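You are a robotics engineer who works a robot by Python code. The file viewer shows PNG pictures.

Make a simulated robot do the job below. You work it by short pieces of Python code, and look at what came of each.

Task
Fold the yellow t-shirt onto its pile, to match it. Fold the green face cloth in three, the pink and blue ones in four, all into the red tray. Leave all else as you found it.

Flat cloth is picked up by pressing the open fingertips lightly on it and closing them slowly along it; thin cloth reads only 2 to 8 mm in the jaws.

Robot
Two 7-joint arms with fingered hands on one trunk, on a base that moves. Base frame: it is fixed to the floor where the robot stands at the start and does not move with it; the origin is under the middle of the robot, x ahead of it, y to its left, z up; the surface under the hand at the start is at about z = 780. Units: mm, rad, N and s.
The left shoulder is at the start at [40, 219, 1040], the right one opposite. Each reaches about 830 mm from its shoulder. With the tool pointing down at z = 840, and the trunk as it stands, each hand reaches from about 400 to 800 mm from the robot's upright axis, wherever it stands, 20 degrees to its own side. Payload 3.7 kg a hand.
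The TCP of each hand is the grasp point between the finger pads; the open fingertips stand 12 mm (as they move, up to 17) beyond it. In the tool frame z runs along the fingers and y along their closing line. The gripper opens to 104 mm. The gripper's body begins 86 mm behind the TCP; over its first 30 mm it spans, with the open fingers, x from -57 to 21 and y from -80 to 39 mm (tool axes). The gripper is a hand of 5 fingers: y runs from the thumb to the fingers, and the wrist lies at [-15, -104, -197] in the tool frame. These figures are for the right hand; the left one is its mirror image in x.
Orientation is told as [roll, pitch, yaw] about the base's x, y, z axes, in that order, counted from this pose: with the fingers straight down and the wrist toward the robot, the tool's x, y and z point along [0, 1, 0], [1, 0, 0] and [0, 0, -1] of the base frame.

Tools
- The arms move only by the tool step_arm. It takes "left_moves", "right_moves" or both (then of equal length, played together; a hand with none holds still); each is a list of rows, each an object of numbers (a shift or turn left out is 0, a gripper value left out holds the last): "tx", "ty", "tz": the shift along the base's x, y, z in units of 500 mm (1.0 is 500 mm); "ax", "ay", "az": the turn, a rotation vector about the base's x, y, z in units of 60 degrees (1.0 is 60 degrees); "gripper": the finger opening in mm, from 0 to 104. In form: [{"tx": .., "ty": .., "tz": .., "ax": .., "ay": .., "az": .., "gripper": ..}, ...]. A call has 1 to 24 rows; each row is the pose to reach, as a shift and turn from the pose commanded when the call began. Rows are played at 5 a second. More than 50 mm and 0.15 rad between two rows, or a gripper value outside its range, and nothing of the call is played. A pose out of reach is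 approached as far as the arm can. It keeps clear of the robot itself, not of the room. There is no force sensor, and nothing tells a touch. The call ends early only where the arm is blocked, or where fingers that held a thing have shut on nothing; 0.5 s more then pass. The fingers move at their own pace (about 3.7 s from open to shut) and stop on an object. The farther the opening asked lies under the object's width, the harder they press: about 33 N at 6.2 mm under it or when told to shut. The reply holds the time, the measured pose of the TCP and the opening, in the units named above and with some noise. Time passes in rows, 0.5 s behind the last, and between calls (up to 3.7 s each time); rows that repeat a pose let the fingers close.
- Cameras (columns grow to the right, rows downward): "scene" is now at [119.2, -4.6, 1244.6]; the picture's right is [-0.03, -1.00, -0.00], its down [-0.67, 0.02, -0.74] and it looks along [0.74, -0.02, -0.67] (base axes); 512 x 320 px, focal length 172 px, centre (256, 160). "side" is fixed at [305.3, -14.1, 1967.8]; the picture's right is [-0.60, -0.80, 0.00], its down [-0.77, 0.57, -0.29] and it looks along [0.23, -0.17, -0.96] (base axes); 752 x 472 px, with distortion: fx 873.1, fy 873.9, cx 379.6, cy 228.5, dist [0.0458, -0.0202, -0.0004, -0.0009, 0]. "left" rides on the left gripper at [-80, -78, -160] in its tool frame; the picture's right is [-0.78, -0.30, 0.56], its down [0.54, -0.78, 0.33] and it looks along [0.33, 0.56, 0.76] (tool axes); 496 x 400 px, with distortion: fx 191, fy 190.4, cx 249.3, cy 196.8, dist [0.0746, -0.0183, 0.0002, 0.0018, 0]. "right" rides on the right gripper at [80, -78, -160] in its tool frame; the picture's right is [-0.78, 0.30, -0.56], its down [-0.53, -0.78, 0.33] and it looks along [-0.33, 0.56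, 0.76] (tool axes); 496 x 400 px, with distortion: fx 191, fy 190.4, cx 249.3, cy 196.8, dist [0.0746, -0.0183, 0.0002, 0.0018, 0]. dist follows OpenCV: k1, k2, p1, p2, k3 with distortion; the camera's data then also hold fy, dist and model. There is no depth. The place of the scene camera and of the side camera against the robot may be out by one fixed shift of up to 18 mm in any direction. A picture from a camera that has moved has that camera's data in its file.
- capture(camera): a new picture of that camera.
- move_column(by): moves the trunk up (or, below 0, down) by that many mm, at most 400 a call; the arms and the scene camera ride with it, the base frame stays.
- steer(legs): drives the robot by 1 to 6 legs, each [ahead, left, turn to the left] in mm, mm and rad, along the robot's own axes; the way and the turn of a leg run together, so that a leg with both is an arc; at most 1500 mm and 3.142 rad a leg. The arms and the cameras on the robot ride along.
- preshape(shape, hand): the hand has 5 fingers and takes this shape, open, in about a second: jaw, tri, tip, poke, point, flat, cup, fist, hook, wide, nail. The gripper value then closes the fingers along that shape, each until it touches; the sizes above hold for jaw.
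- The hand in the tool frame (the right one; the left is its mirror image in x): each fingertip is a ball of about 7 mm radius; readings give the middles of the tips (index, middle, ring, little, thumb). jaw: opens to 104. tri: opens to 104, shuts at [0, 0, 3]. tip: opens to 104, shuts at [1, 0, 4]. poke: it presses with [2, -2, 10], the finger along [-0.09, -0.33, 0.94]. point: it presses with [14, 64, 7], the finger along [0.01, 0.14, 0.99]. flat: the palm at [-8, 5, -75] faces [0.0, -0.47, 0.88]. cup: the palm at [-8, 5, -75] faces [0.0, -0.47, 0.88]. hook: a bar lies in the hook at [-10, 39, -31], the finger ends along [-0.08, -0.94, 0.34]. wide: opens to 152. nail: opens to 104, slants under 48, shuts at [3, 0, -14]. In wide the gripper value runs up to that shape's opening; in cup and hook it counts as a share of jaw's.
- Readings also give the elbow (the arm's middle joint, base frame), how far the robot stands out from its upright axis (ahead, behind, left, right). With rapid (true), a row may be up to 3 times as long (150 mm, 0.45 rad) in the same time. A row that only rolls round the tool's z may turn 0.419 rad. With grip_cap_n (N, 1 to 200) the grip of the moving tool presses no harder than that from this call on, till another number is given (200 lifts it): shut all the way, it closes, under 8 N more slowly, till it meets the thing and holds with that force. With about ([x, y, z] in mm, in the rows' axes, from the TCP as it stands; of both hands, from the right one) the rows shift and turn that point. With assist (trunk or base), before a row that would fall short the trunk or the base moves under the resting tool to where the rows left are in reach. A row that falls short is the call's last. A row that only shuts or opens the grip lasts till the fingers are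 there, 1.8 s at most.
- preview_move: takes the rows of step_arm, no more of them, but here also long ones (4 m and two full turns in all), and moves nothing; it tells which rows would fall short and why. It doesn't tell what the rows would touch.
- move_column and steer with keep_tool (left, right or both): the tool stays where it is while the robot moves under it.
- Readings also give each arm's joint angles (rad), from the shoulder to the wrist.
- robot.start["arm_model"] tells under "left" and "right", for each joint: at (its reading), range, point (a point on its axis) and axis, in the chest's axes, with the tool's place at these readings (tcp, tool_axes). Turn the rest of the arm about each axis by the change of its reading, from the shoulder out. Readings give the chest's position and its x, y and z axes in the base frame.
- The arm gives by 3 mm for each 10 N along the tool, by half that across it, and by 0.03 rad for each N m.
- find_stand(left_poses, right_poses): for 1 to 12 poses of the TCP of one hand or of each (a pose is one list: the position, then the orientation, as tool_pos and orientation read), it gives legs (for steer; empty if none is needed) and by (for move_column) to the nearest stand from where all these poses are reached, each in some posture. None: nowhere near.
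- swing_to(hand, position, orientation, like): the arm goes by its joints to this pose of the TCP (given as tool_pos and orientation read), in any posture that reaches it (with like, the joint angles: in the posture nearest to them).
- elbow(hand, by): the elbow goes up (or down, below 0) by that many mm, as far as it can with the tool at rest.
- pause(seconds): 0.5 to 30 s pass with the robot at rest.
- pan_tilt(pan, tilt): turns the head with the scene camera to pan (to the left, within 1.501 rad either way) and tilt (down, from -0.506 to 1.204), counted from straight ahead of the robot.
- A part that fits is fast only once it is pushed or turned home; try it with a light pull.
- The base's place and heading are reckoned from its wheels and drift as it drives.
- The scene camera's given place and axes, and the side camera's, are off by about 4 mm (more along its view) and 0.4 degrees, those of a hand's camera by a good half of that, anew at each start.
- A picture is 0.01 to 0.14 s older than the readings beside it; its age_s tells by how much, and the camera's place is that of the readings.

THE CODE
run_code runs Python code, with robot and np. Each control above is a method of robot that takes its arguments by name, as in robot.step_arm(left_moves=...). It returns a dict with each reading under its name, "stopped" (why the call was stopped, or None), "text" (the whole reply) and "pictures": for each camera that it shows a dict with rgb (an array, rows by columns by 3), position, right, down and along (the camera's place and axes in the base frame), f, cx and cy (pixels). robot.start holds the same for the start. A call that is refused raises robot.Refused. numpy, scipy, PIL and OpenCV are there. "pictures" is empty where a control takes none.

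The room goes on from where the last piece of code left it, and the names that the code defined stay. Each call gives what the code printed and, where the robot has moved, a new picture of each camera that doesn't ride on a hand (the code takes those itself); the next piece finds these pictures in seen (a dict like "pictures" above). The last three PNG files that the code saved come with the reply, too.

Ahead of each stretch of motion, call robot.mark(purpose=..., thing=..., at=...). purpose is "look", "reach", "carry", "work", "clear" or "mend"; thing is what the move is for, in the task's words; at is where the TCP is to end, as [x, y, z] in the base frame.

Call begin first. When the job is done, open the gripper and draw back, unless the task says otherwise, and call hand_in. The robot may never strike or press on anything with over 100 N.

Request:
begin()

```text
The code runs in /workdir/runs/start0.
clock: 0.0
left_tool_pos: [517.8, 47.6, 989.4]
left_orientation: [0.007, -0.005, 0.002]
left_opening: 103.7
left_shape: jaw
left_fingertips: [[-5.9, 58.0, 3.5], [10.7, 59.2, 4.1], [28.3, 60.0, -0.2], [43.6, 57.4, -18.6], [0.1, -60.1, 1.7]]
left_joint angles: [1.618, 0.379, -1.143, 1.721, 1.03, -1.803, 1.154]
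left_elbow: [341.0, 319.0, 1061.9]
right_tool_pos: [344.6, -350.3, 999.6]
right_orientation: [0.009, 0.005, 0.004]
right_opening: 103.7
right_shape: jaw
right_fingertips: [[5.1, 57.9, 3.1], [-10.8, 58.6, 4.0], [-27.3, 59.5, 0.1], [-43.2, 57.0, -18.6], [-0.3, -58.6, 2.3]]
right_joint angles: [0.595, 1.478, 0.129, 2.271, -1.583, 1.689, -2.449]
right_elbow: [71.8, -535.0, 1028.0]
trunk travel left (down, up): [-277.0, 195.0]
robot x, y, heading: [-4.0, 0.1, -0.002]
stands out: [600.0, 410.0, 390.0, 610.0]
chest position: [1.4, -1.5, 1039.0]
chest axes: [[1.0, 0.0, -0.001], [0.0, 1.0, 0.0015], [0.001, -0.0015, 1.0]]
head pan, tilt: [-0.028, 0.731]
at 0 s; pictures: scene, side
```

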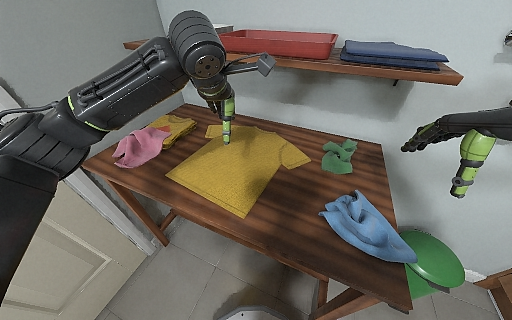

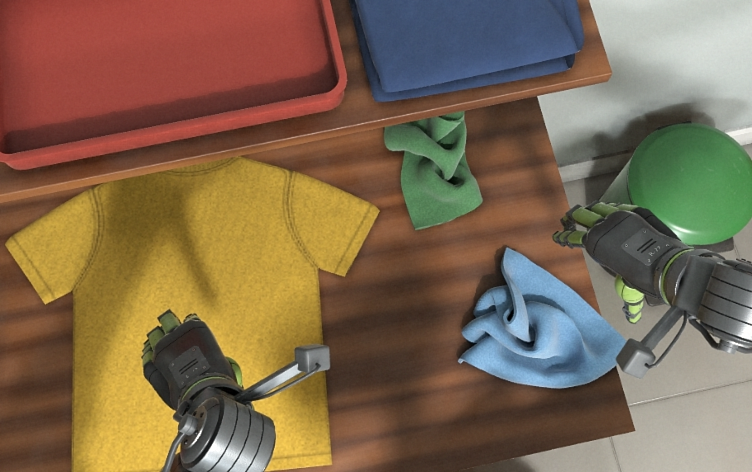

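```python
import json, cv2
from PIL import Image
print(robot.start.keys())
print(robot.start['text'])
print(robot.start['arm_model'])
for k,p in robot.start['pictures'].items():
    print(k,{kk:(vv if kk!='rgb' else vv.shape) for kk,vv in p.items()})
def save(p,name,s=2):
    im=Image.fromarray(p['rgb'] if isinstance(p,dict) else p)
    im=im.resize((int(im.width*s),int(im.height*s)),Image.LANCZOS); im.save(name)
rl=robot.capture(camera='left'); rr=robot.capture(camera='right')
print(rl['text'])
save(robot.start['pictures']['scene'],'scene.png',3)
save(rl['pictures']['left'],'left.png',2.5)
save(rr['pictures']['right'],'right.png',2.5)
print([m for m in dir(robot) if not m.startswith('_')])
```

```text
dict_keys(['stopped', 'text', 'clock', 'left_tool_pos', 'left_orientation', 'left_opening', 'left_shape', 'left_fingertips', 'left_joint angles', 'left_elbow', 'right_tool_pos', 'right_orientation', 'right_opening', 'right_shape', 'right_fingertips', 'right_joint angles', 'right_elbow', 'trunk travel left (down, up)', 'robot x, y, heading', 'stands out', 'chest position', 'chest axes', 'head pan, tilt', 'pictures', 'arm_model'])
clock: 0.0
left_tool_pos: [517.8, 47.6, 989.4]
left_orientation: [0.007, -0.005, 0.002]
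left_opening: 103.7
left_shape: jaw
left_fingertips: [[-5.9, 58.0, 3.5], [10.7, 59.2, 4.1], [28.3, 60.0, -0.2], [43.6, 57.4, -18.6], [0.1, -60.1, 1.7]]
left_joint angles: [1.618, 0.379, -1.143, 1.721, 1.03, -1.803, 1.154]
left_elbow: [341.0, 319.0, 1061.9]
right_tool_pos: [344.6, -350.3, 999.6]
right_orientation: [0.009, 0.005, 0.004]
right_opening: 103.7
right_shape: jaw
right_fingertips: [[5.1, 57.9, 3.1], [-10.8, 58.6, 4.0], [-27.3, 59.5, 0.1], [-43.2, 57.0, -18.6], [-0.3, -58.6, 2.3]]
right_joint angles: [0.595, 1.478, 0.129, 2.271, -1.583, 1.689, -2.449]
right_elbow: [71.8, -535.0, 1028.0]
trunk travel left (down, up): [-277.0, 195.0]
robot x, y, heading: [-4.0, 0.1, -0.002]
stands out: [600.0, 410.0, 390.0, 610.0]
chest position: [1.4, -1.5, 1039.0]
chest axes: [[1.0, 0.0, -0.001], [0.0, 1.0, 0.0015], [0.001, -0.0015, 1.0]]
head pan, tilt: [-0.028, 0.731]
{'left': {'at': [1.61879, 0.37821, -1.14371, 1.72037, 1.02957, -1.80345, 1.15366], 'range': [[-1.15192, 2.96706], [-0.40143, 2.56563], [-2.56563, 2.56563], [0.03491, 2.51327], [-2.86234, 2.86234], [-2.00713, 2.00713], [-3.00197, 3.00197]], 'point': [[38.9, 152.2, 0.4], [38.9, 220.7, 0.3], [127.3, 255.8, 4.6], [339.7, 321.0, 23.2], [375.2, 242.3, 64.7], [409.8, 64.9, 148.3], [443.2, 65.1, 104.7]], 'axis': [[0.0, -1.0, 0.0015], [-0.049, 0.0015, 0.9988], [-0.9282, -0.3694, -0.045], [0.1974, -0.3863, -0.901], [-0.1736, 0.8908, -0.42], [-0.7253, -0.4041, -0.5573], [-0.6082, -0.0031, 0.7938]], 'slides': [False, False, False, False, False, False, False], 'tcp': [515.8, 50.6, -48.1], 'tool_axes': [[-0.001, 1.0, 0.0032], [1.0, 0.001, 0.008], [0.008, 0.0032, -1.0]]}, 'right': {'at': [0.59533, 1.47777, 0.12915, 2.2705, -1.58266, 1.68878, -2.44782], 'range': [[-1.15192, 2.96706], [-0.40143, 2.56563], [-2.56563, 2.56563], [0.03491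, 2.51327], [-2.86234, 2.86234], [-2.00713, 2.00713], [-3.00197, 3.00197]], 'point': [[38.9, -149.1, 0.9], [38.9, -217.6, 1.0], [43.9, -312.4, -6.2], [70.4, -533.7, -9.7], [131.4, -489.8, 49.8], [238.7, -363.7, 160.4], [271.6, -363.4, 116.4]], 'axis': [[0.0, -1.0, 0.0015], [-0.8274, -0.0008, -0.5616], [0.0521, -0.9958, -0.0753], [-0.6612, -0.0909, 0.7447], [0.539, 0.6329, 0.5558], [-0.5141, 0.7699, -0.3782], [0.5992, 0.0068, -0.8006]], 'slides': [False, False, False, False, False, False, False], 'tcp': [342.4, -347.2, -37.0], 'tool_axes': [[-0.0028, 1.0, 0.0064], [1.0, 0.0028, -0.0033], [-0.0033, 0.0064, -1.0]]}}
scene {'position': array([ 119.2,   -4.6, 1244.6]), 'right': array([-0.0285, -0.9996, -0.0015]), 'down': array([-0.6683,  0.0201, -0.7437]), 'along': array([ 0.7434, -0.0202, -0.6686]), 'f': 171.6, 'cx': 256.0, 'cy': 160.0, 'age_s': 0.107, 'rgb': (320, 512, 3)}
right {'position': array([ 267.1, -270.6, 1160.4]), 'right': array([ 0.3013, -0.7805,  0.5477]), 'down': array([-0.7773, -0.5337, -0.3331]), 'along': array([ 0.5523, -0.3254, -0.7675]), 'f': 191.0, 'cx': 249.3, 'cy': 196.8, 'fy': 190.4, 'dist': array([ 0.0746, -0.0183,  0.0002,  0.0018,  0.    ]), 'model': 'radial', 'age_s': 0.081, 'rgb': (400, 496, 3)}
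left {'position': array([ 439.3,  -34.3, 1147.6]), 'right': array([-0.2922, -0.7729, -0.5633]), 'down': array([-0.7754,  0.5362, -0.3336]), 'along': array([ 0.5599,  0.3393, -0.7559]), 'f': 191.0, 'cx': 249.3, 'cy': 196.8, 'fy': 190.4, 'dist': array([ 0.0746, -0.0183,  0.0002,  0.0018,  0.    ]), 'model': 'radial', 'age_s': 0.107, 'rgb': (400, 496, 3)}
side {'position': array([ 305.3,  -14.1, 1967.8]), 'right': array([-0.5993, -0.8005,  0.    ]), 'down': array([-0.7661,  0.5735, -0.2902]), 'along': array([ 0.2323, -0.1739, -0.957 ]), 'f': 873.1, 'cx': 379.6, 'cy': 228.5, 'fy': 873.9, 'dist': array([ 0.0458, -0.0202, -0.0004, -0.0009,  0.    ]), 'model': 'radial', 'age_s': 0.113, 'rgb': (472, 752, 3)}
taken
['Refused', 'start']
at 0 s; pictures: scene.png, left.png, right.png
```

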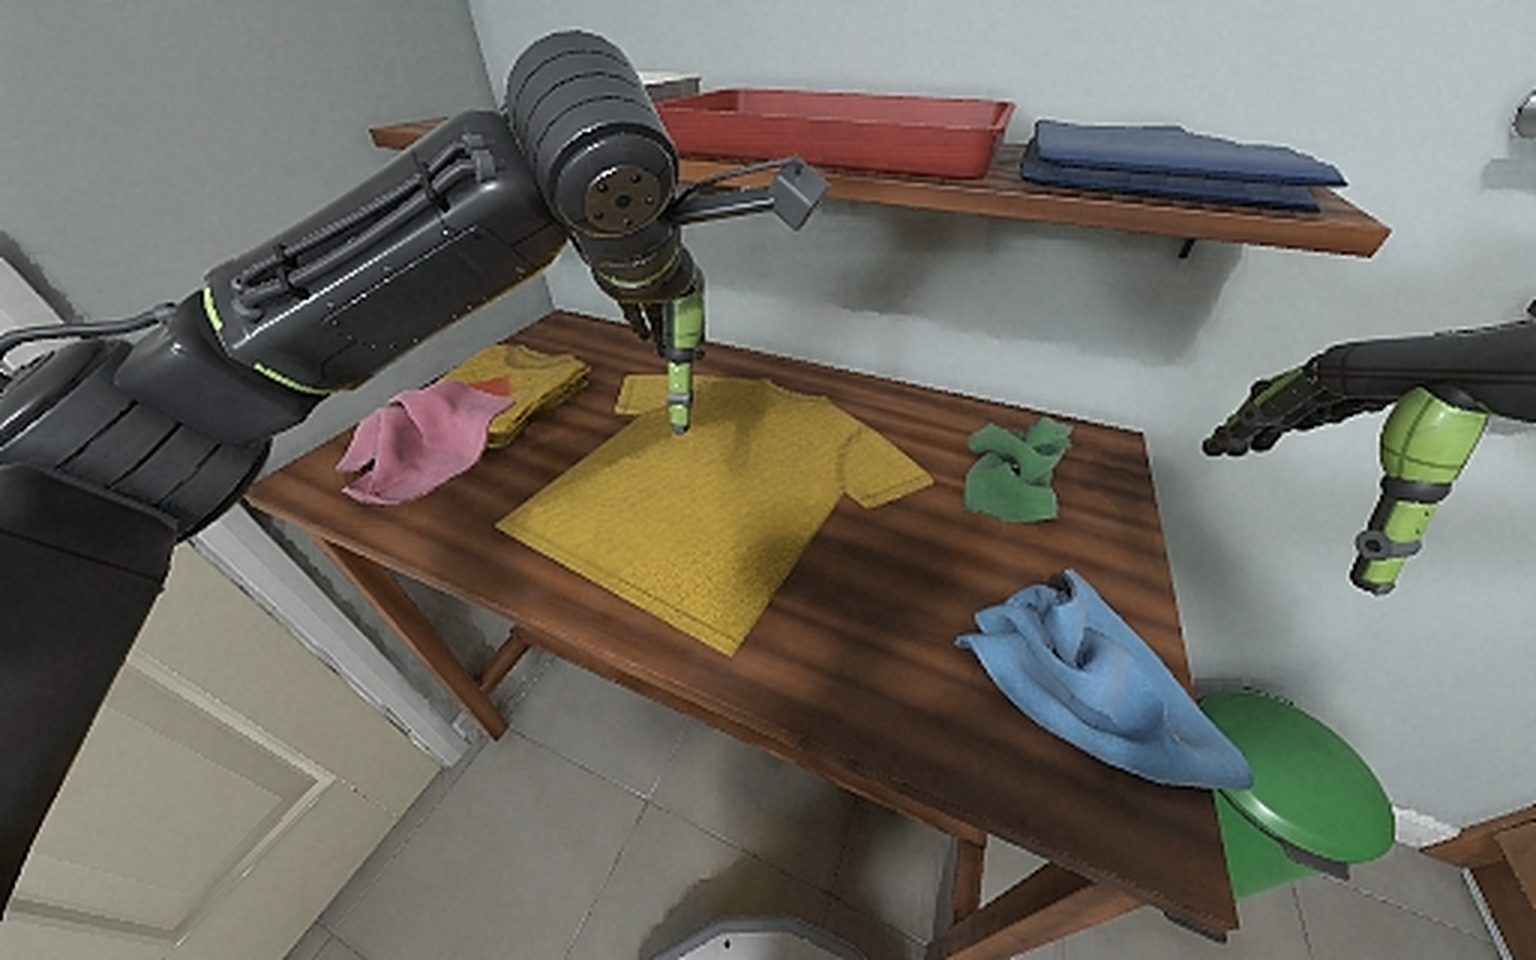

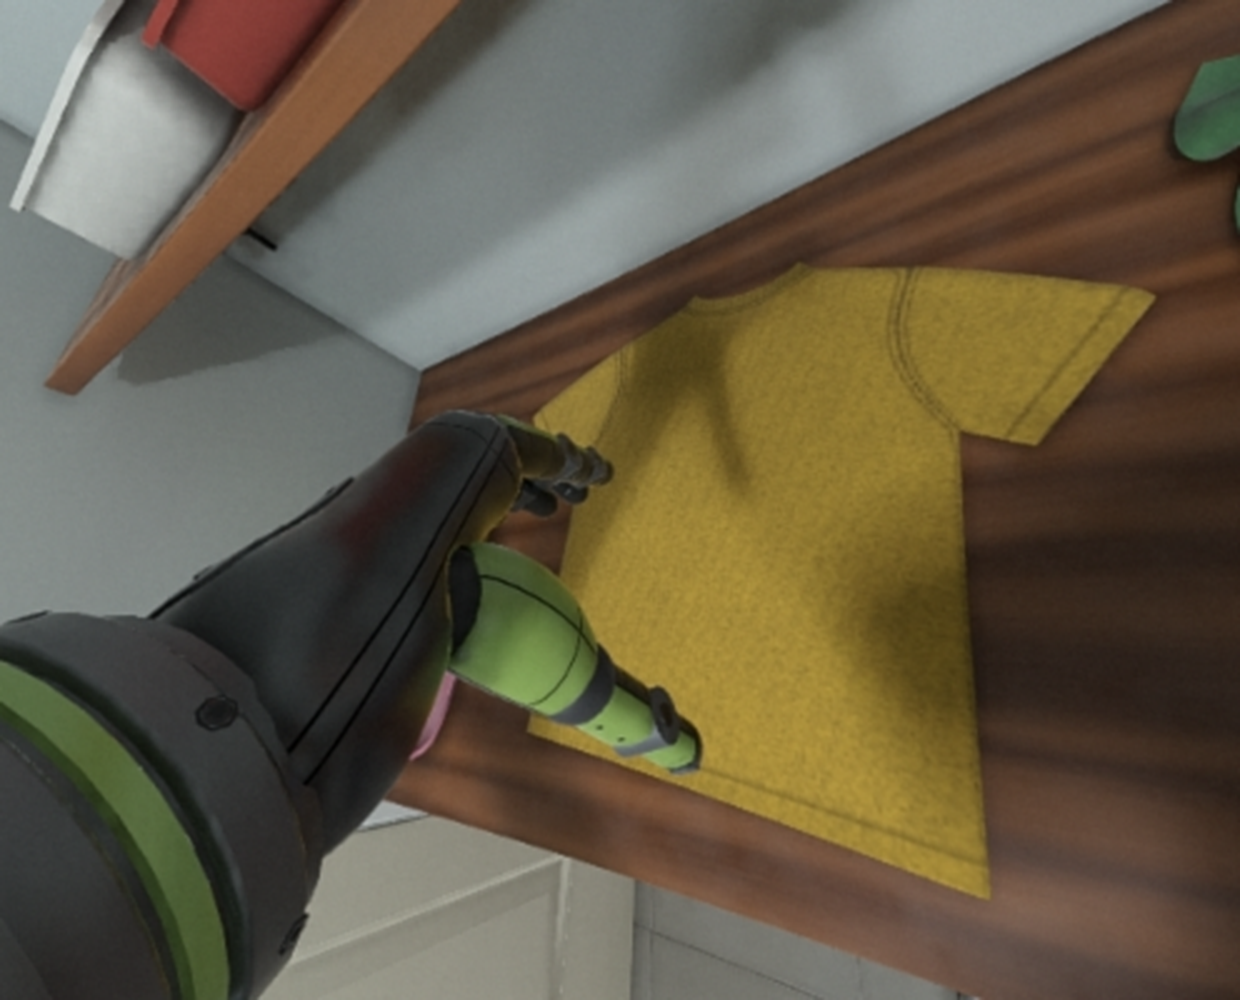

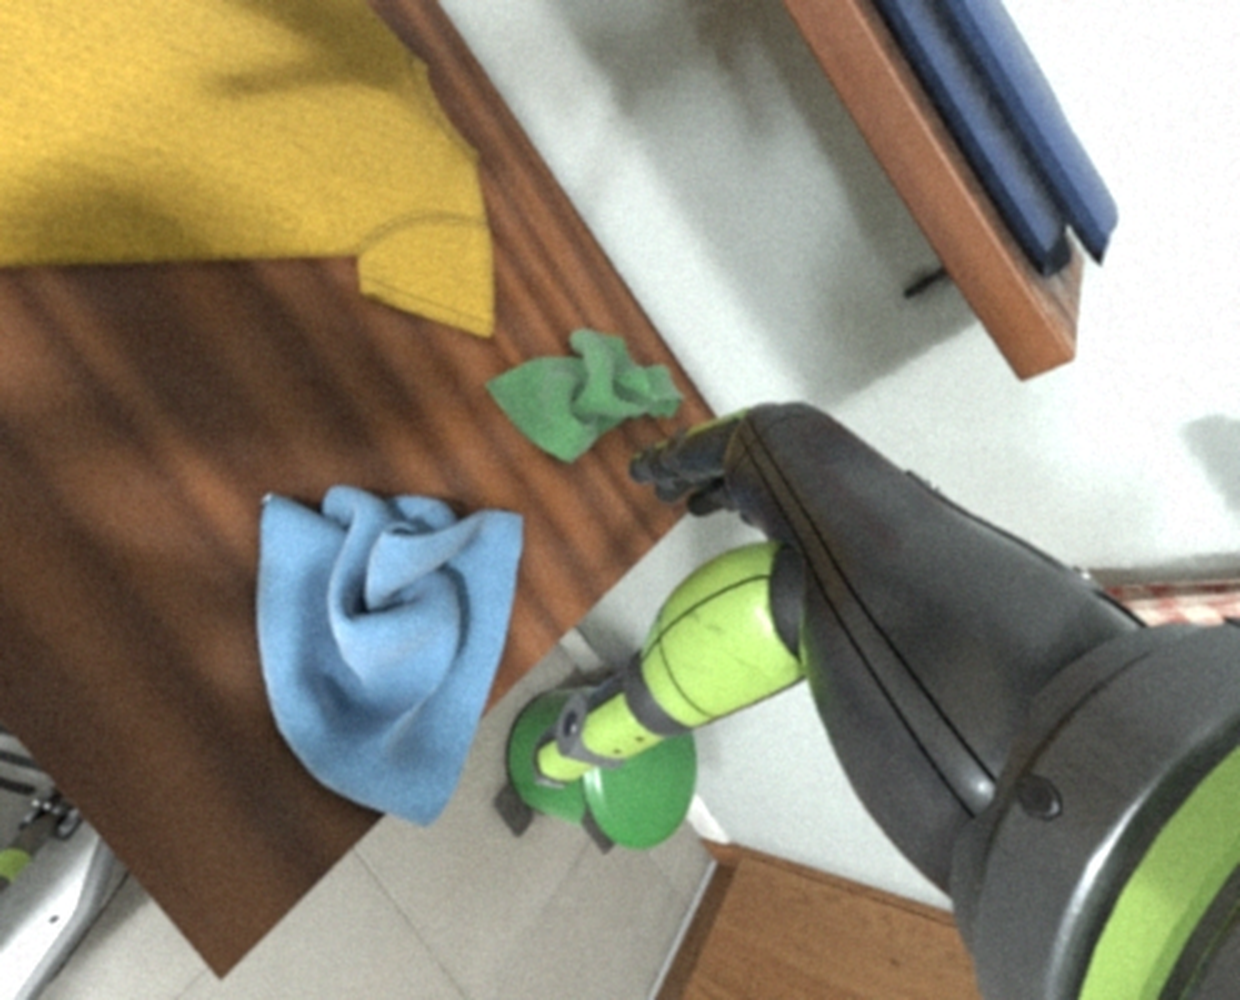

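```python
def K(p): 
    return np.array([[p['f'],0,p['cx']],[0,p.get('fy',p['f']),p['cy']],[0,0,1.]])
def Rm(p):
    R=np.array([p['right'],p['down'],p['along']],float)
    u,s,vt=np.linalg.svd(R); return u@vt
def proj(p,P):
    P=np.atleast_2d(np.array(P,float)); c=(P-p['position'])@Rm(p).T
    z=c[:,2]; x=c[:,0]/np.maximum(z,1e-6); y=c[:,1]/np.maximum(z,1e-6)
    bad=(z<=1)
    if 'dist' in p:
        k1,k2,p1,p2,k3=p['dist']; r2=x*x+y*y
        bad|=r2>3.6
        r2=np.minimum(r2,10)
        f=1+k1*r2+k2*r2*r2+k3*r2**3
        x,y=x*f+2*p1*x*y+p2*(r2+2*x*x), y*f+p1*(r2+2*y*y)+2*p2*x*y
    u=p['f']*x+p['cx']; v=p.get('fy',p['f'])*y+p['cy']
    u[bad]=-1e4; v[bad]=-1e4
    return np.stack([u,v],1)
def ray(p,uv):
    uv=np.array(uv,float).reshape(-1,1,2)
    if 'dist' in p:
        n=cv2.undistortPointsIter(uv,K(p),np.array(p['dist']),None,None,(cv2.TERM_CRITERIA_COUNT|cv2.TERM_CRITERIA_EPS,100,1e-8)).reshape(-1,2)
    else:
        n=(uv.reshape(-1,2)-[p['cx'],p['cy']])/p['f']
    d=np.c_[n,np.ones(len(n))]@Rm(p)
    return d/np.linalg.norm(d,axis=1,keepdims=True)
def hit(p,uv,z=780):
    d=ray(p,uv); t=(z-p['position'][2])/d[:,2]
    return (p['position']+d*t[:,None]).squeeze()
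def tri(obs):
    A=np.zeros((3,3)); b=np.zeros(3); L=[]
    for p,uv in obs:
        d=ray(p,uv)[0]; M=np.eye(3)-np.outer(d,d); A+=M; b+=M@p['position']; L.append((M,p['position']))
    X=np.linalg.solve(A,b)
    return X.round(1),[round(float(np.linalg.norm(M@(X-o))),1) for M,o in L]
S0=robot.start['pictures']; sc,sd,cl,cr=S0['scene'],S0['side'],rl['pictures']['left'],rr['pictures']['right']
np.set_printoptions(suppress=True,precision=1)
# shirt points
print('hem R',tri([(sc,(733/3,657/3)),(sd,(331.5,464)),(cl,(990/2.5,898/2.5))]))
print('sleeve R tip',tri([(sc,(934/3,482/3)),(sd,(380,210)),(cl,(1156/2.5,296/2.5)),(cr,(493/2.5,337/2.5))]))
print('sleeve R low',tri([(sc,(866/3,509/3)),(sd,(344,276)),(cl,(1037/2.5,445/2.5)),(cr,(362/2.5,293/2.5))]))
print('hem L',tri([(sc,(496/3,526/3)),(cl,(527/2.5,730/2.5))]))
print('table near right',tri([(sc,(1238/3,928/3)),(sd,(634,430)),(cr,(222/2.5,979/2.5))]))
print('table far left',tri([(sc,(556/3,310/3)),(cl,(421/2.5,372/2.5))]))
print('table far right',hit(sc,(1144/3,433/3)),'near left',hit(sc,(243/3,493/3)))
print('shelf near right top',tri([(sc,(1391/3,231/3)),(sd,(611,73)),(cr,(1075/2.5,357/2.5))]))
print('shelf near right bot',tri([(sc,(1371/3,256/3)),(cr,(1024/2.5,380/2.5))]))
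print('shelf left',tri([(sc,(369/3,129/3)),(cl,(46/2.5,385/2.5))]))
save(sd,'side.png',2)
```

```text
hem R (array([372. ,  18. , 792.4]), [4.2, 4.8, 0.6])
sleeve R tip (array([ 613.4, -242.3,  779.6]), [8.9, 5.0, 6.1, 5.0])
sleeve R low (array([ 563.6, -143.2,  783.6]), [8.2, 5.9, 4.5, 6.2])
hem L (array([545.9, 304.4, 791.9]), [4.5, 4.5])
table near right (array([ 166.1, -326.5,  786.6]), [3.0, 5.8, 4.8])
table far left (array([1174.4,  410.8,  783.8]), [3.9, 3.9])
table far right [ 724.2 -585.3  780. ] near left [631.  672.6 780. ]
shelf near right top (array([ 501.9, -468.5, 1123.2]), [6.1, 1.0, 5.5])
shelf near right bot (array([ 532.9, -499.6, 1096. ]), [5.3, 5.3])
shelf left (array([ 955.7,  504.4, 1130.5]), [4.3, 4.3])
at 0 s; pictures: side.png
```

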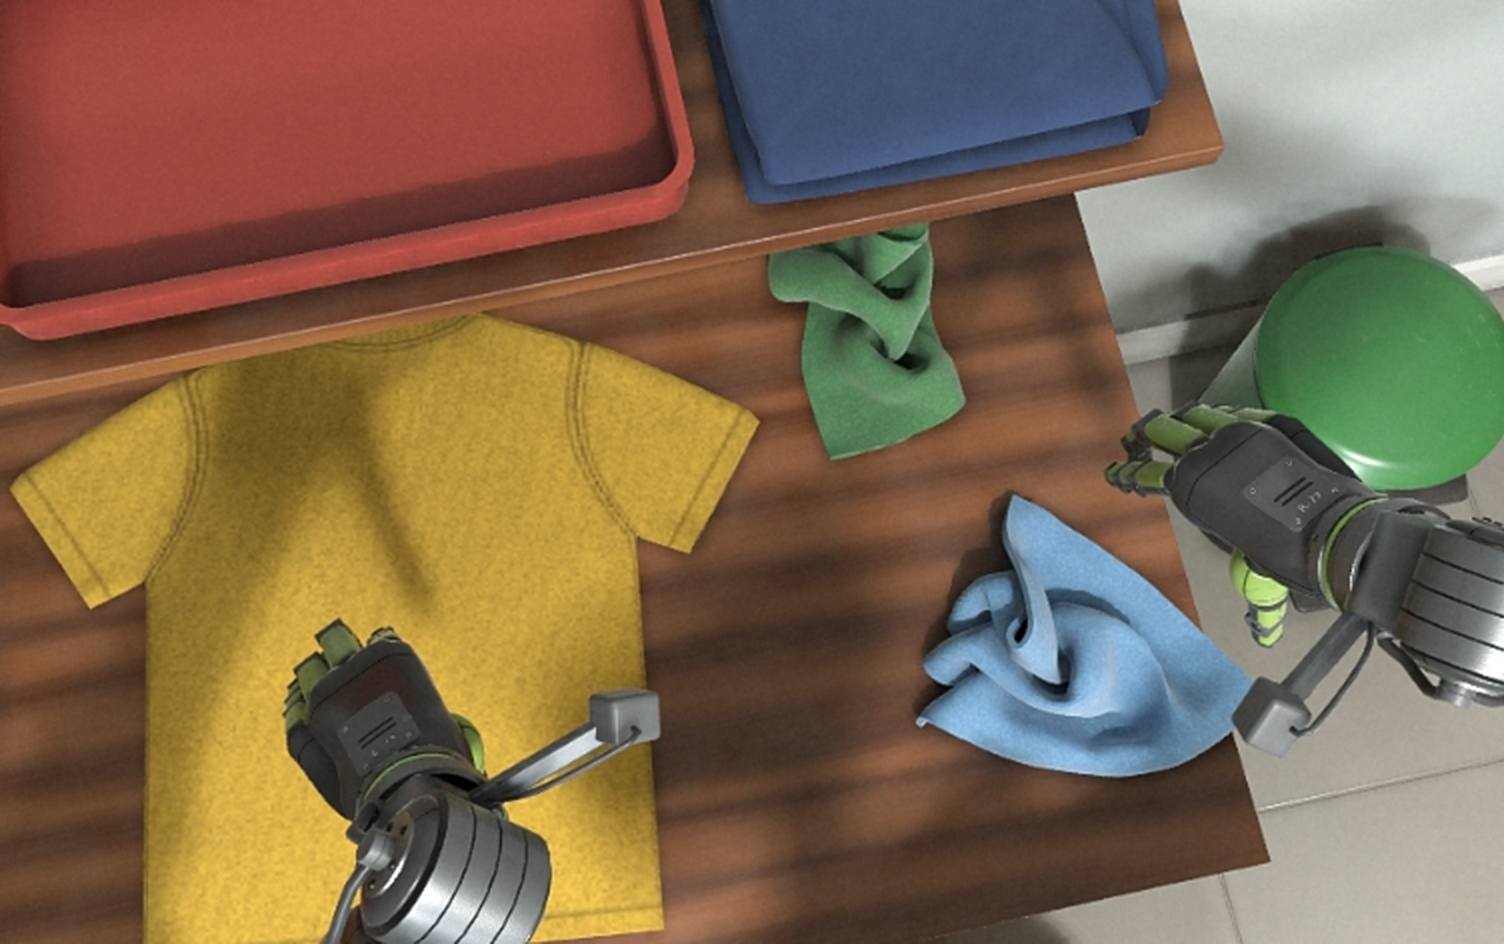

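```python
TH=np.radians(-25.0)
eu=np.array([np.cos(TH),np.sin(TH),0]); ev=np.array([-np.sin(TH),np.cos(TH),0]); ez=np.array([0,0,1.])
def T2B(u,v=None,z=None):
    if v is None: u,v,z=u
    return u*eu+v*ev+z*ez
def B2T(P):
    P=np.array(P,float); return np.stack([P@eu,P@ev,P[...,2]],-1)
def ortho(p,z=780,ur=(240,960),vr=(-320,960),s=1.2,grid=50,name=None,marks=None,gain=1.0):
    W=int((vr[1]-vr[0])*s); H=int((ur[1]-ur[0])*s)
    vv,uu=np.meshgrid(vr[1]-(np.arange(W)+.5)/s,ur[1]-(np.arange(H)+.5)/s)
    P=uu.reshape(-1,1)*eu+vv.reshape(-1,1)*ev+z*ez
    q=proj(p,P).reshape(H,W,2).astype(np.float32)
    im=cv2.remap(p['rgb'],q[...,0],q[...,1],cv2.INTER_CUBIC)
    if gain!=1: im=np.clip(im*gain,0,255).astype(np.uint8)
    if grid:
        ov=im.copy()
        for u in range(int(np.ceil(ur[0]/grid)*grid),int(ur[1])+1,grid):
            y=int((ur[1]-u)*s); cv2.line(ov,(0,y),(W,y),(255,255,255),1)
        for v in range(int(np.ceil(vr[0]/grid)*grid),int(vr[1])+1,grid):
            x=int((vr[1]-v)*s); cv2.line(ov,(x,0),(x,H),(255,255,255),1)
        im=cv2.addWeighted(im,.8,ov,.2,0)
        for u in range(int(np.ceil(ur[0]/grid)*grid),int(ur[1])+1,grid):
            y=int((ur[1]-u)*s); cv2.putText(im,str(u),(2,y-2),cv2.FONT_HERSHEY_SIMPLEX,.42,(0,255,255),1,cv2.LINE_AA)
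        for v in range(int(np.ceil(vr[0]/grid)*grid),int(vr[1])+1,grid):
            x=int((vr[1]-v)*s); cv2.putText(im,str(v),(x+2,H-4),cv2.FONT_HERSHEY_SIMPLEX,.42,(0,255,255),1,cv2.LINE_AA)
    if marks is not None:
        for m in marks:
            cv2.drawMarker(im,(int((vr[1]-m[1])*s),int((ur[1]-m[0])*s)),(255,0,255),cv2.MARKER_CROSS,12,1)
    if name: Image.fromarray(im).save(name)
    return im
ortho(sc,name='o1.png'); ortho(sd,name='o2.png'); ortho(cl,name='o3.png');
```

```text
at 0 s; pictures: o1.png, o2.png, o3.png
```

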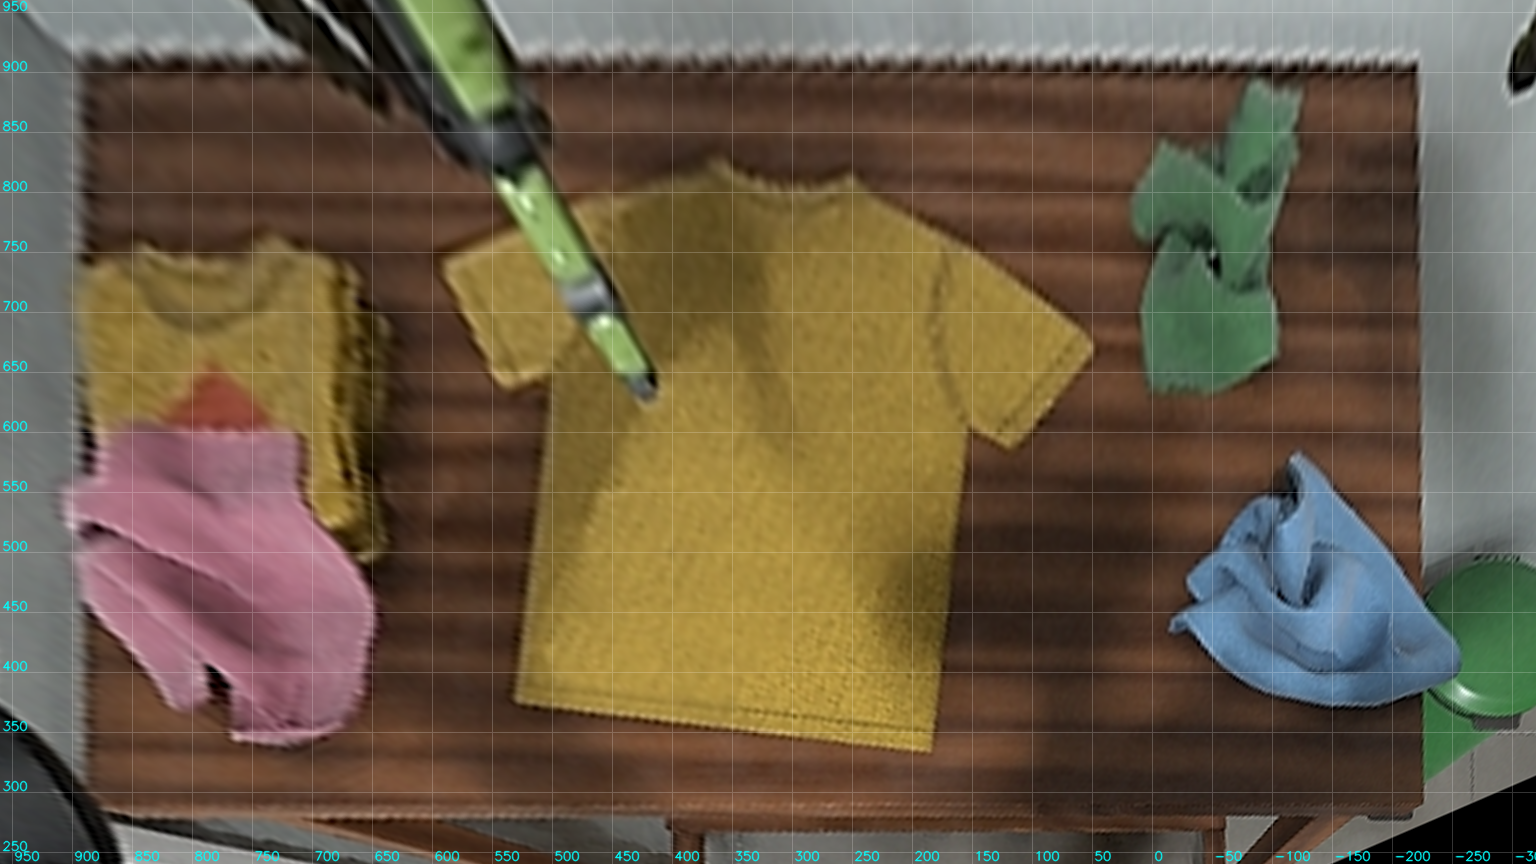

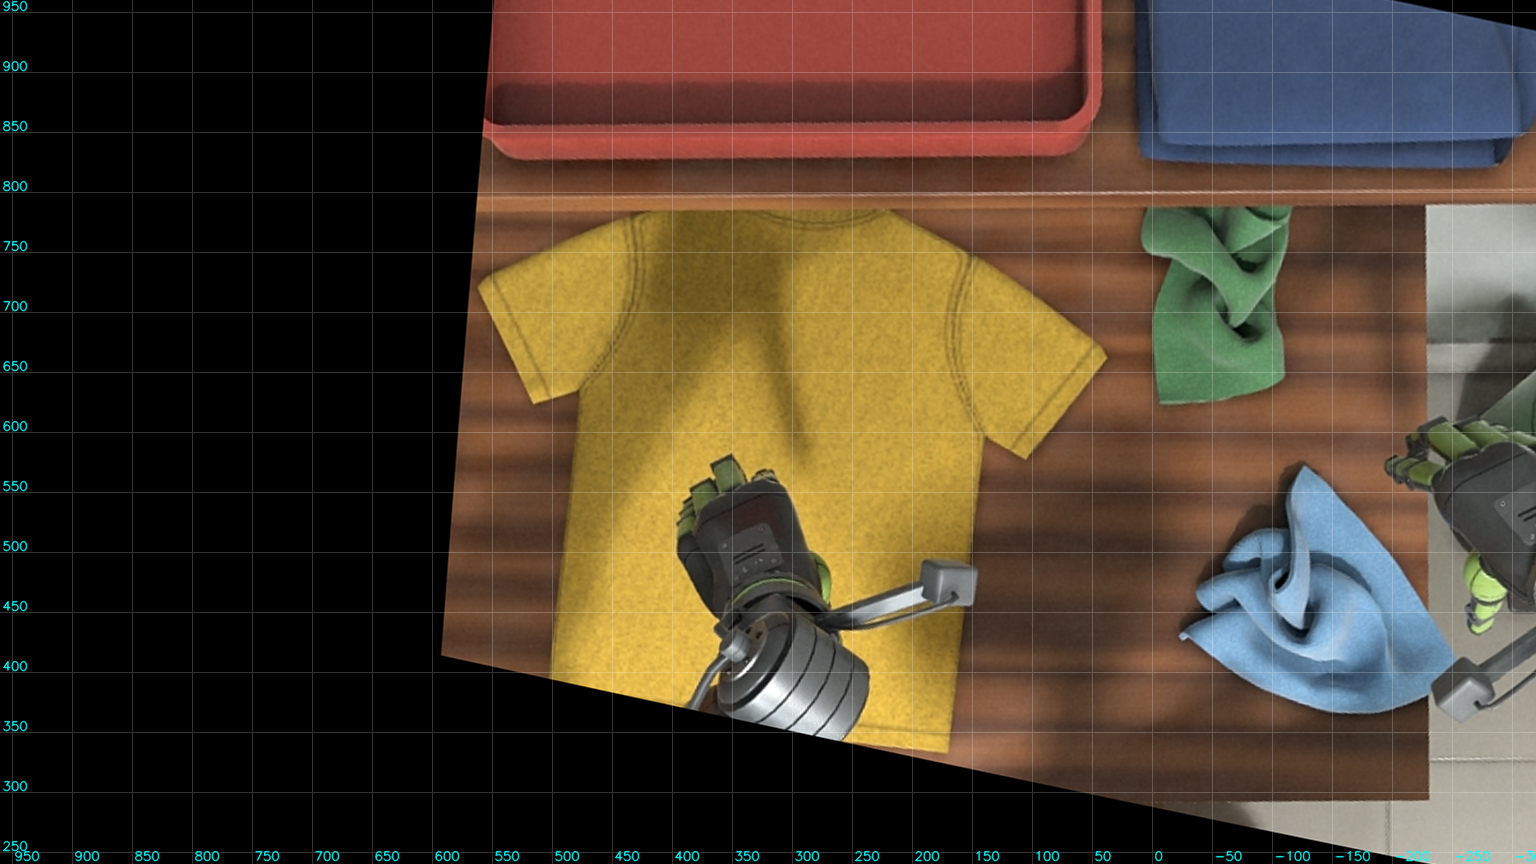

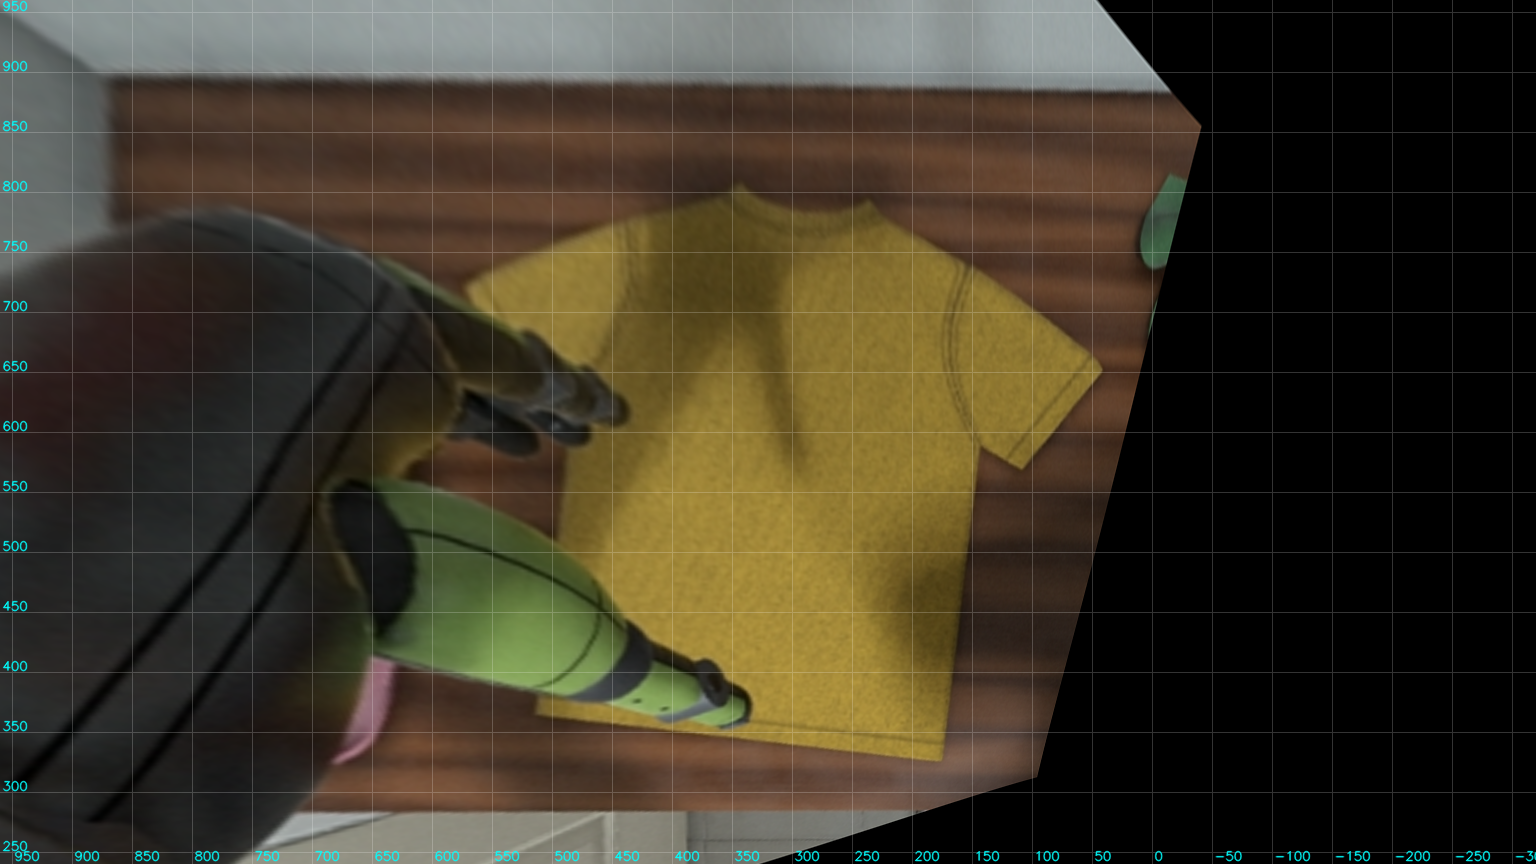

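```python
from scipy.spatial.transform import Rotation as Rot
from scipy.optimize import least_squares
AM=robot.start['arm_model']
R0=np.array([[0,1,0],[1,0,0],[0,0,-1.]]).T
def ori2R(o): return Rot.from_euler('xyz',o).as_matrix()@R0
def R2ori(R): return Rot.from_matrix(R@R0.T).as_euler('xyz')
def fk(hand,q):
    m=AM[hand]; R=np.eye(3); t=np.zeros(3); pts=[]; axs=[]
    for i in range(7):
        a=np.array(m['axis'][i]); a=a/np.linalg.norm(a); p=np.array(m['point'][i])
        pts.append(R@p+t); axs.append(R@a)
        Ri=Rot.from_rotvec(a*(q[i]-m['at'][i])).as_matrix()
        t=R@(p-Ri@p)+t; R=R@Ri
    return R@np.array(m['tcp'])+t, R@np.array(m['tool_axes']).T, np.array(pts), np.array(axs)
def tips_world(r,h):
    R=ori2R(r[h+'_orientation']); return np.array(r[h+'_tool_pos'])+np.array(r[h+'_fingertips'])@R.T
def overlay(p,P,name,s=3,crop=None):
    im=np.array(Image.fromarray(p['rgb']).resize((int(p['rgb'].shape[1]*s),int(p['rgb'].shape[0]*s)),Image.LANCZOS))
    for q in proj(p,P):
        if q[0]>-1000: cv2.circle(im,(int((q[0]+.5)*s),int((q[1]+.5)*s)),3,(255,0,255),-1)
    if crop: im=im[int(crop[1]*s):int(crop[3]*s),int(crop[0]*s):int(crop[2]*s)]
    if name: Image.fromarray(im).save(name)
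    return im
st=robot.start
P=np.vstack([tips_world(st,'left'),tips_world(st,'right')]+[fk(h,st[h+'_joint angles'])[2]+st['chest position'] for h in ('left','right')])
overlay(sc,P,'a.png'); overlay(sd,P,'b.png',2)
a=overlay(cl,P,None,3,(150,130,330,330)); b=overlay(cr,P,None,3,(170,130,350,330)); Image.fromarray(np.hstack([a,b])).save('c.png')
print('tray rim near right',B2T(tri([(sc,(1008/3,110/3)),(sd,(341,93))])[0]))
for z in (1123,1130,1180,1190):
    print(z,B2T(hit(sd,[(341,93),(2,156),(611,73),(0,193),(332,110),(20,168)],z)).round(0).tolist())
```

```text
tray rim near right [ 657.5   73.3 1188. ]
1123 [[688.0, 73.0, 1123.0], [689.0, 428.0, 1123.0], [652.0, -213.0, 1123.0], [649.0, 433.0, 1123.0], [671.0, 86.0, 1123.0], [672.0, 411.0, 1123.0]]
1130 [[685.0, 73.0, 1130.0], [686.0, 425.0, 1130.0], [649.0, -210.0, 1130.0], [646.0, 430.0, 1130.0], [668.0, 86.0, 1130.0], [669.0, 408.0, 1130.0]]
1180 [[661.0, 76.0, 1180.0], [662.0, 407.0, 1180.0], [627.0, -191.0, 1180.0], [624.0, 412.0, 1180.0], [645.0, 88.0, 1180.0], [646.0, 391.0, 1180.0]]
1190 [[656.0, 77.0, 1190.0], [657.0, 403.0, 1190.0], [623.0, -187.0, 1190.0], [620.0, 408.0, 1190.0], [640.0, 89.0, 1190.0], [641.0, 388.0, 1190.0]]
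at 0 s; pictures: a.png, b.png, c.png
```

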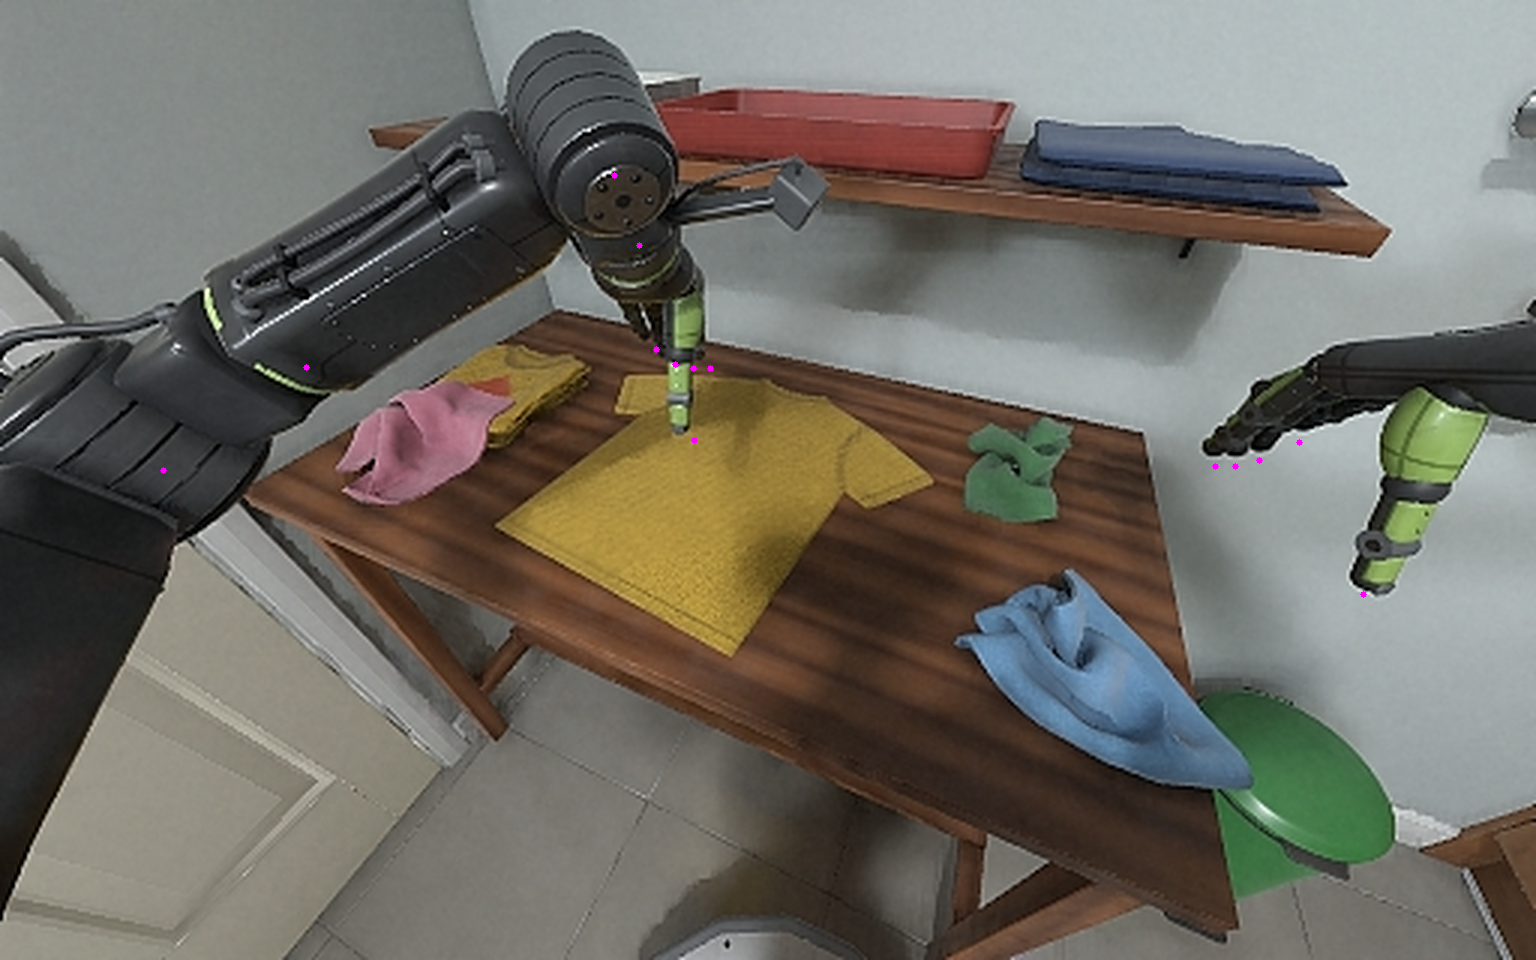

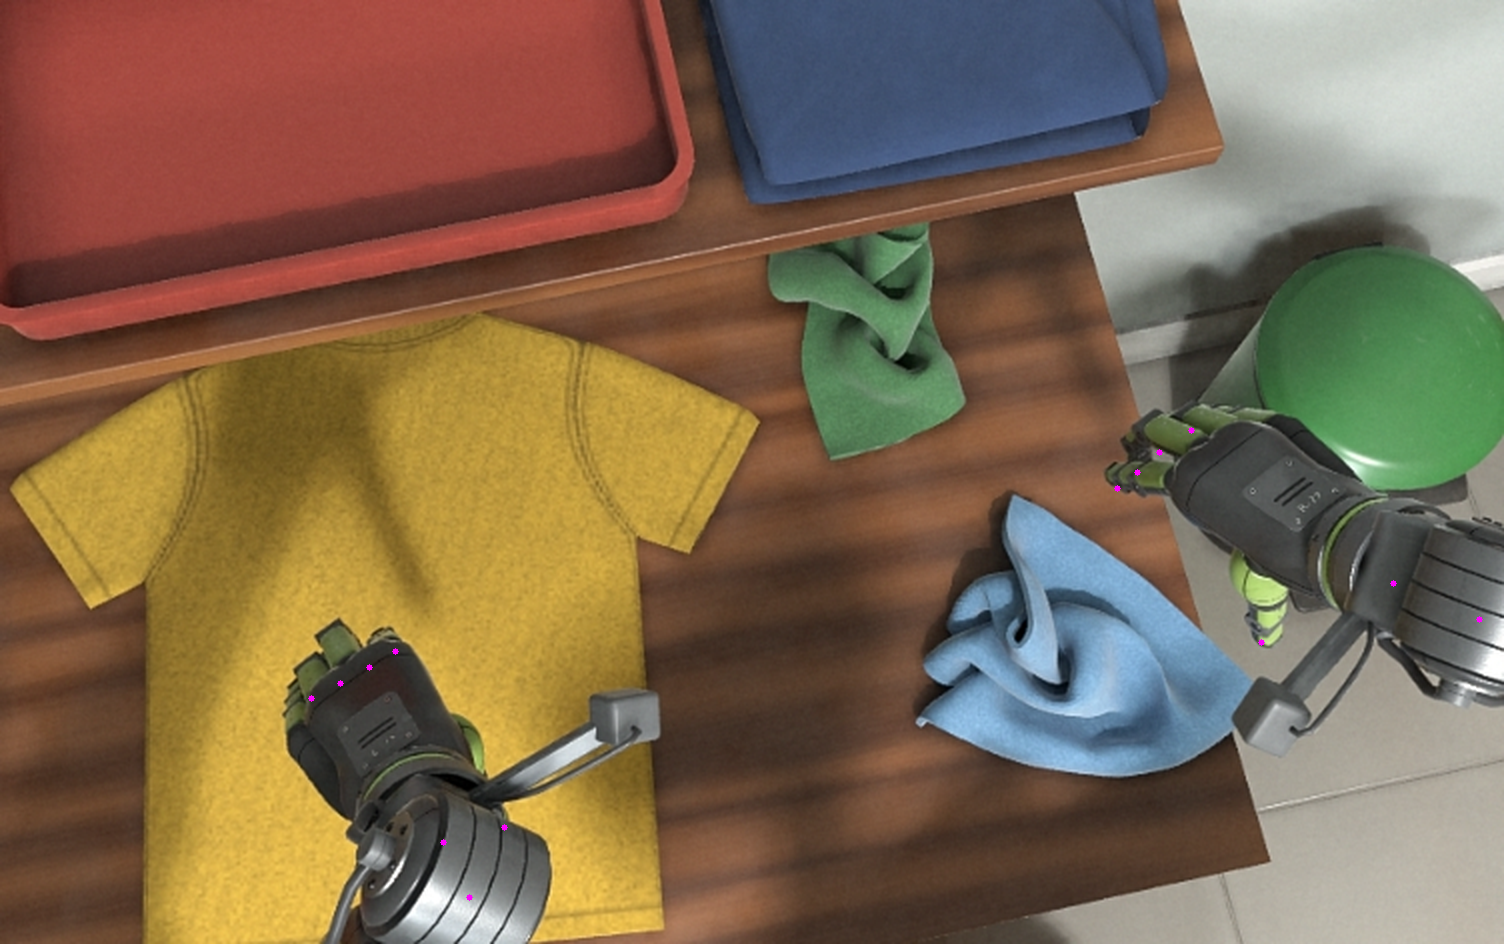

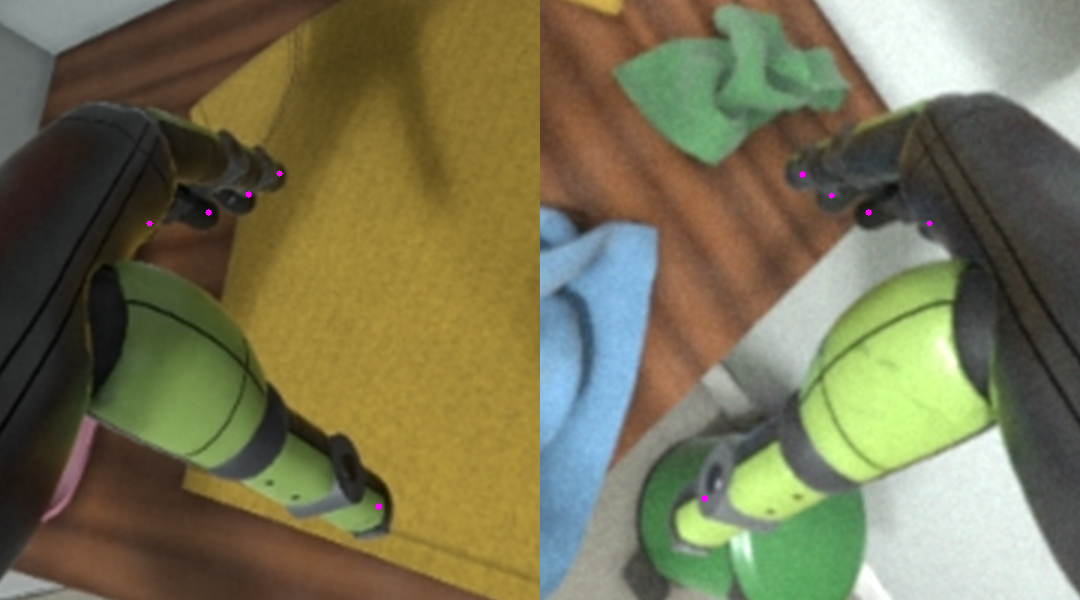

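```python
def adj(p,d):
    q=dict(p); R=Rm(p); R=Rot.from_rotvec(np.radians(d[3:6])).as_matrix()@R
    q['position']=p['position']+d[:3]; q['right'],q['down'],q['along']=R; return q
def px(x,y,s): return np.array([x/s-.5,y/s-.5])
cams={'sc':sc,'sd':sd,'cl':cl,'cr':cr}
pts={
 'hemR':(1,{'sc':px(733,657,3),'sd':px(664,929,2),'cl':px(990,898,2.5)}),
 'slRt':(1,{'sc':px(934,482,3),'sd':px(760,421,2),'cl':px(1157,296,2.5),'cr':px(493,337,2.5)}),
 'slRl':(1,{'sc':px(866,509,3),'sd':px(689,553,2),'cl':px(1037,445,2.5),'cr':px(362,293,2.5)}),
 'pitR':(1,{'sc':px(844,492,3),'sd':px(637,537,2),'cl':px(960,431,2.5),'cr':px(358,256,2.5)}),
 'hemL':(1,{'sc':px(496,526,3),'cl':px(527,731,2.5)}),
 'slLt':(1,{'sc':px(626,376,3),'sd':px(10,488,2),'cl':px(533,417,2.5)}),
 'slLl':(1,{'sc':px(615,412,3),'sd':px(91,609,2)}),
 'neckR':(1,{'sc':px(767,379,3),'cl':px(801,262,2.5),'cr':px(478,153,2.5)}),
 'tNR':(0,{'sc':px(1238,928,3),'sd':px(1270,860,2),'cr':px(222,979,2.5)}),
 'tFL':(0,{'sc':px(556,310,3),'cl':px(421,372,2.5)}),
 'g1':(2,{'sc':px(964,509,3),'sd':px(831,460,2),'cr':px(487,385,2.5)}),
 'b1':(2,{'sc':px(1069,569,3),'sd':px(1014,493,2),'cr':px(522,515,2.5)}),
 'b2':(2,{'sc':px(955,642,3),'sd':px(917,722,2),'cr':px(266,497,2.5)}),
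 'shR':(2,{'sc':px(1391,231,3),'sd':px(1223,146,2),'cr':px(1075,357,2.5)}),
 'shL':(2,{'sc':px(369,129,3),'cl':px(46,385,2.5)}),
}
tl,tr=tips_world(st,'left'),tips_world(st,'right')
fixed=[(tl[4],'sc',px(680,424,3)),(tr[4],'sc',px(1372,578,3)),(tr[0],'sc',px(1214,445,3)),(tr[4],'sd',px(1268,636,2)),(tr[0],'sd',px(1115,475,2)),
       (tl[0],'cl',px(150*3+276,130*3+174,3)),(tr[0],'cr',px(170*3+802-540,130*3+174,3))]
names=list(pts); X0=np.array([tri([(cams[c],uv) for c,uv in pts[n][1].items()])[0] for n in names])
def res(x):
    D=x[:24].reshape(4,6); zt=x[24]; X=x[25:].reshape(-1,3); r=[]
    C={k:adj(cams[k],D[i]) for i,k in enumerate(cams)}
    for n,Xi in zip(names,X):
        ty,ob=pts[n]
        for c,uv in ob.items(): r+=list((proj(C[c],Xi)[0]-uv)/0.7)
        if ty<2: r.append((Xi[2]-zt-ty*2)/0.7)
    for Pw,c,uv in fixed:
        dist=np.linalg.norm(Pw-C[c]['position']); r+=list((proj(C[c],Pw)[0]-uv)*dist/C[c]['f']/3.)
    for i,(sp,sr) in enumerate([(10,.35),(10,.35),(3,.35),(3,.35)]): r+=list(D[i,:3]/sp)+list(D[i,3:]/sr)
    r.append((zt-780)/4)
    return np.array(r)
o=least_squares(res,np.r_[np.zeros(24),780,X0.ravel()],loss='soft_l1')
np.set_printoptions(precision=2)
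D=o.x[:24].reshape(4,6); print(D,o.x[24],o.cost)
for n,X in zip(names,o.x[25:].reshape(-1,3)): print(n,B2T(X).round(1))
CAL={'scene':D[0].copy(),'side':D[1].copy(),'left':D[2].copy(),'right':D[3].copy()}
```

```text
[[ -0.19  -6.76 -14.79   0.18  -0.21   0.05]
 [ -0.59  -0.89  -8.1    0.29   0.03  -0.3 ]
 [  1.44   0.39  -0.71   0.17  -0.57   0.3 ]
 [  2.    -1.49  -2.22  -0.25  -0.06  -0.09]] 779.7091859038061 48.46759475458998
hemR [327.6 171.6 781.6]
slRt [652.6  38.2 781.6]
slRl [569.  105.9 781.8]
pitR [587.9 139.7 781.6]
hemL [366.5 502.8 781.8]
slLt [714.1 558.4 781.8]
slLl [616.8 512.5 781.7]
neckR [788.7 232.2 781.8]
tNR [ 286.7 -225.8  779.7]
tFL [881.5 850.9 779.7]
g1 [613.4  -4.2 784.2]
b1 [ 562.3 -122.1  786.8]
b2 [421.8 -19.5 789.2]
shR [ 644.6 -211.  1117.8]
shL [ 640.7  828.9 1120. ]
at 0 s; pictures: none, as the robot has not moved
```

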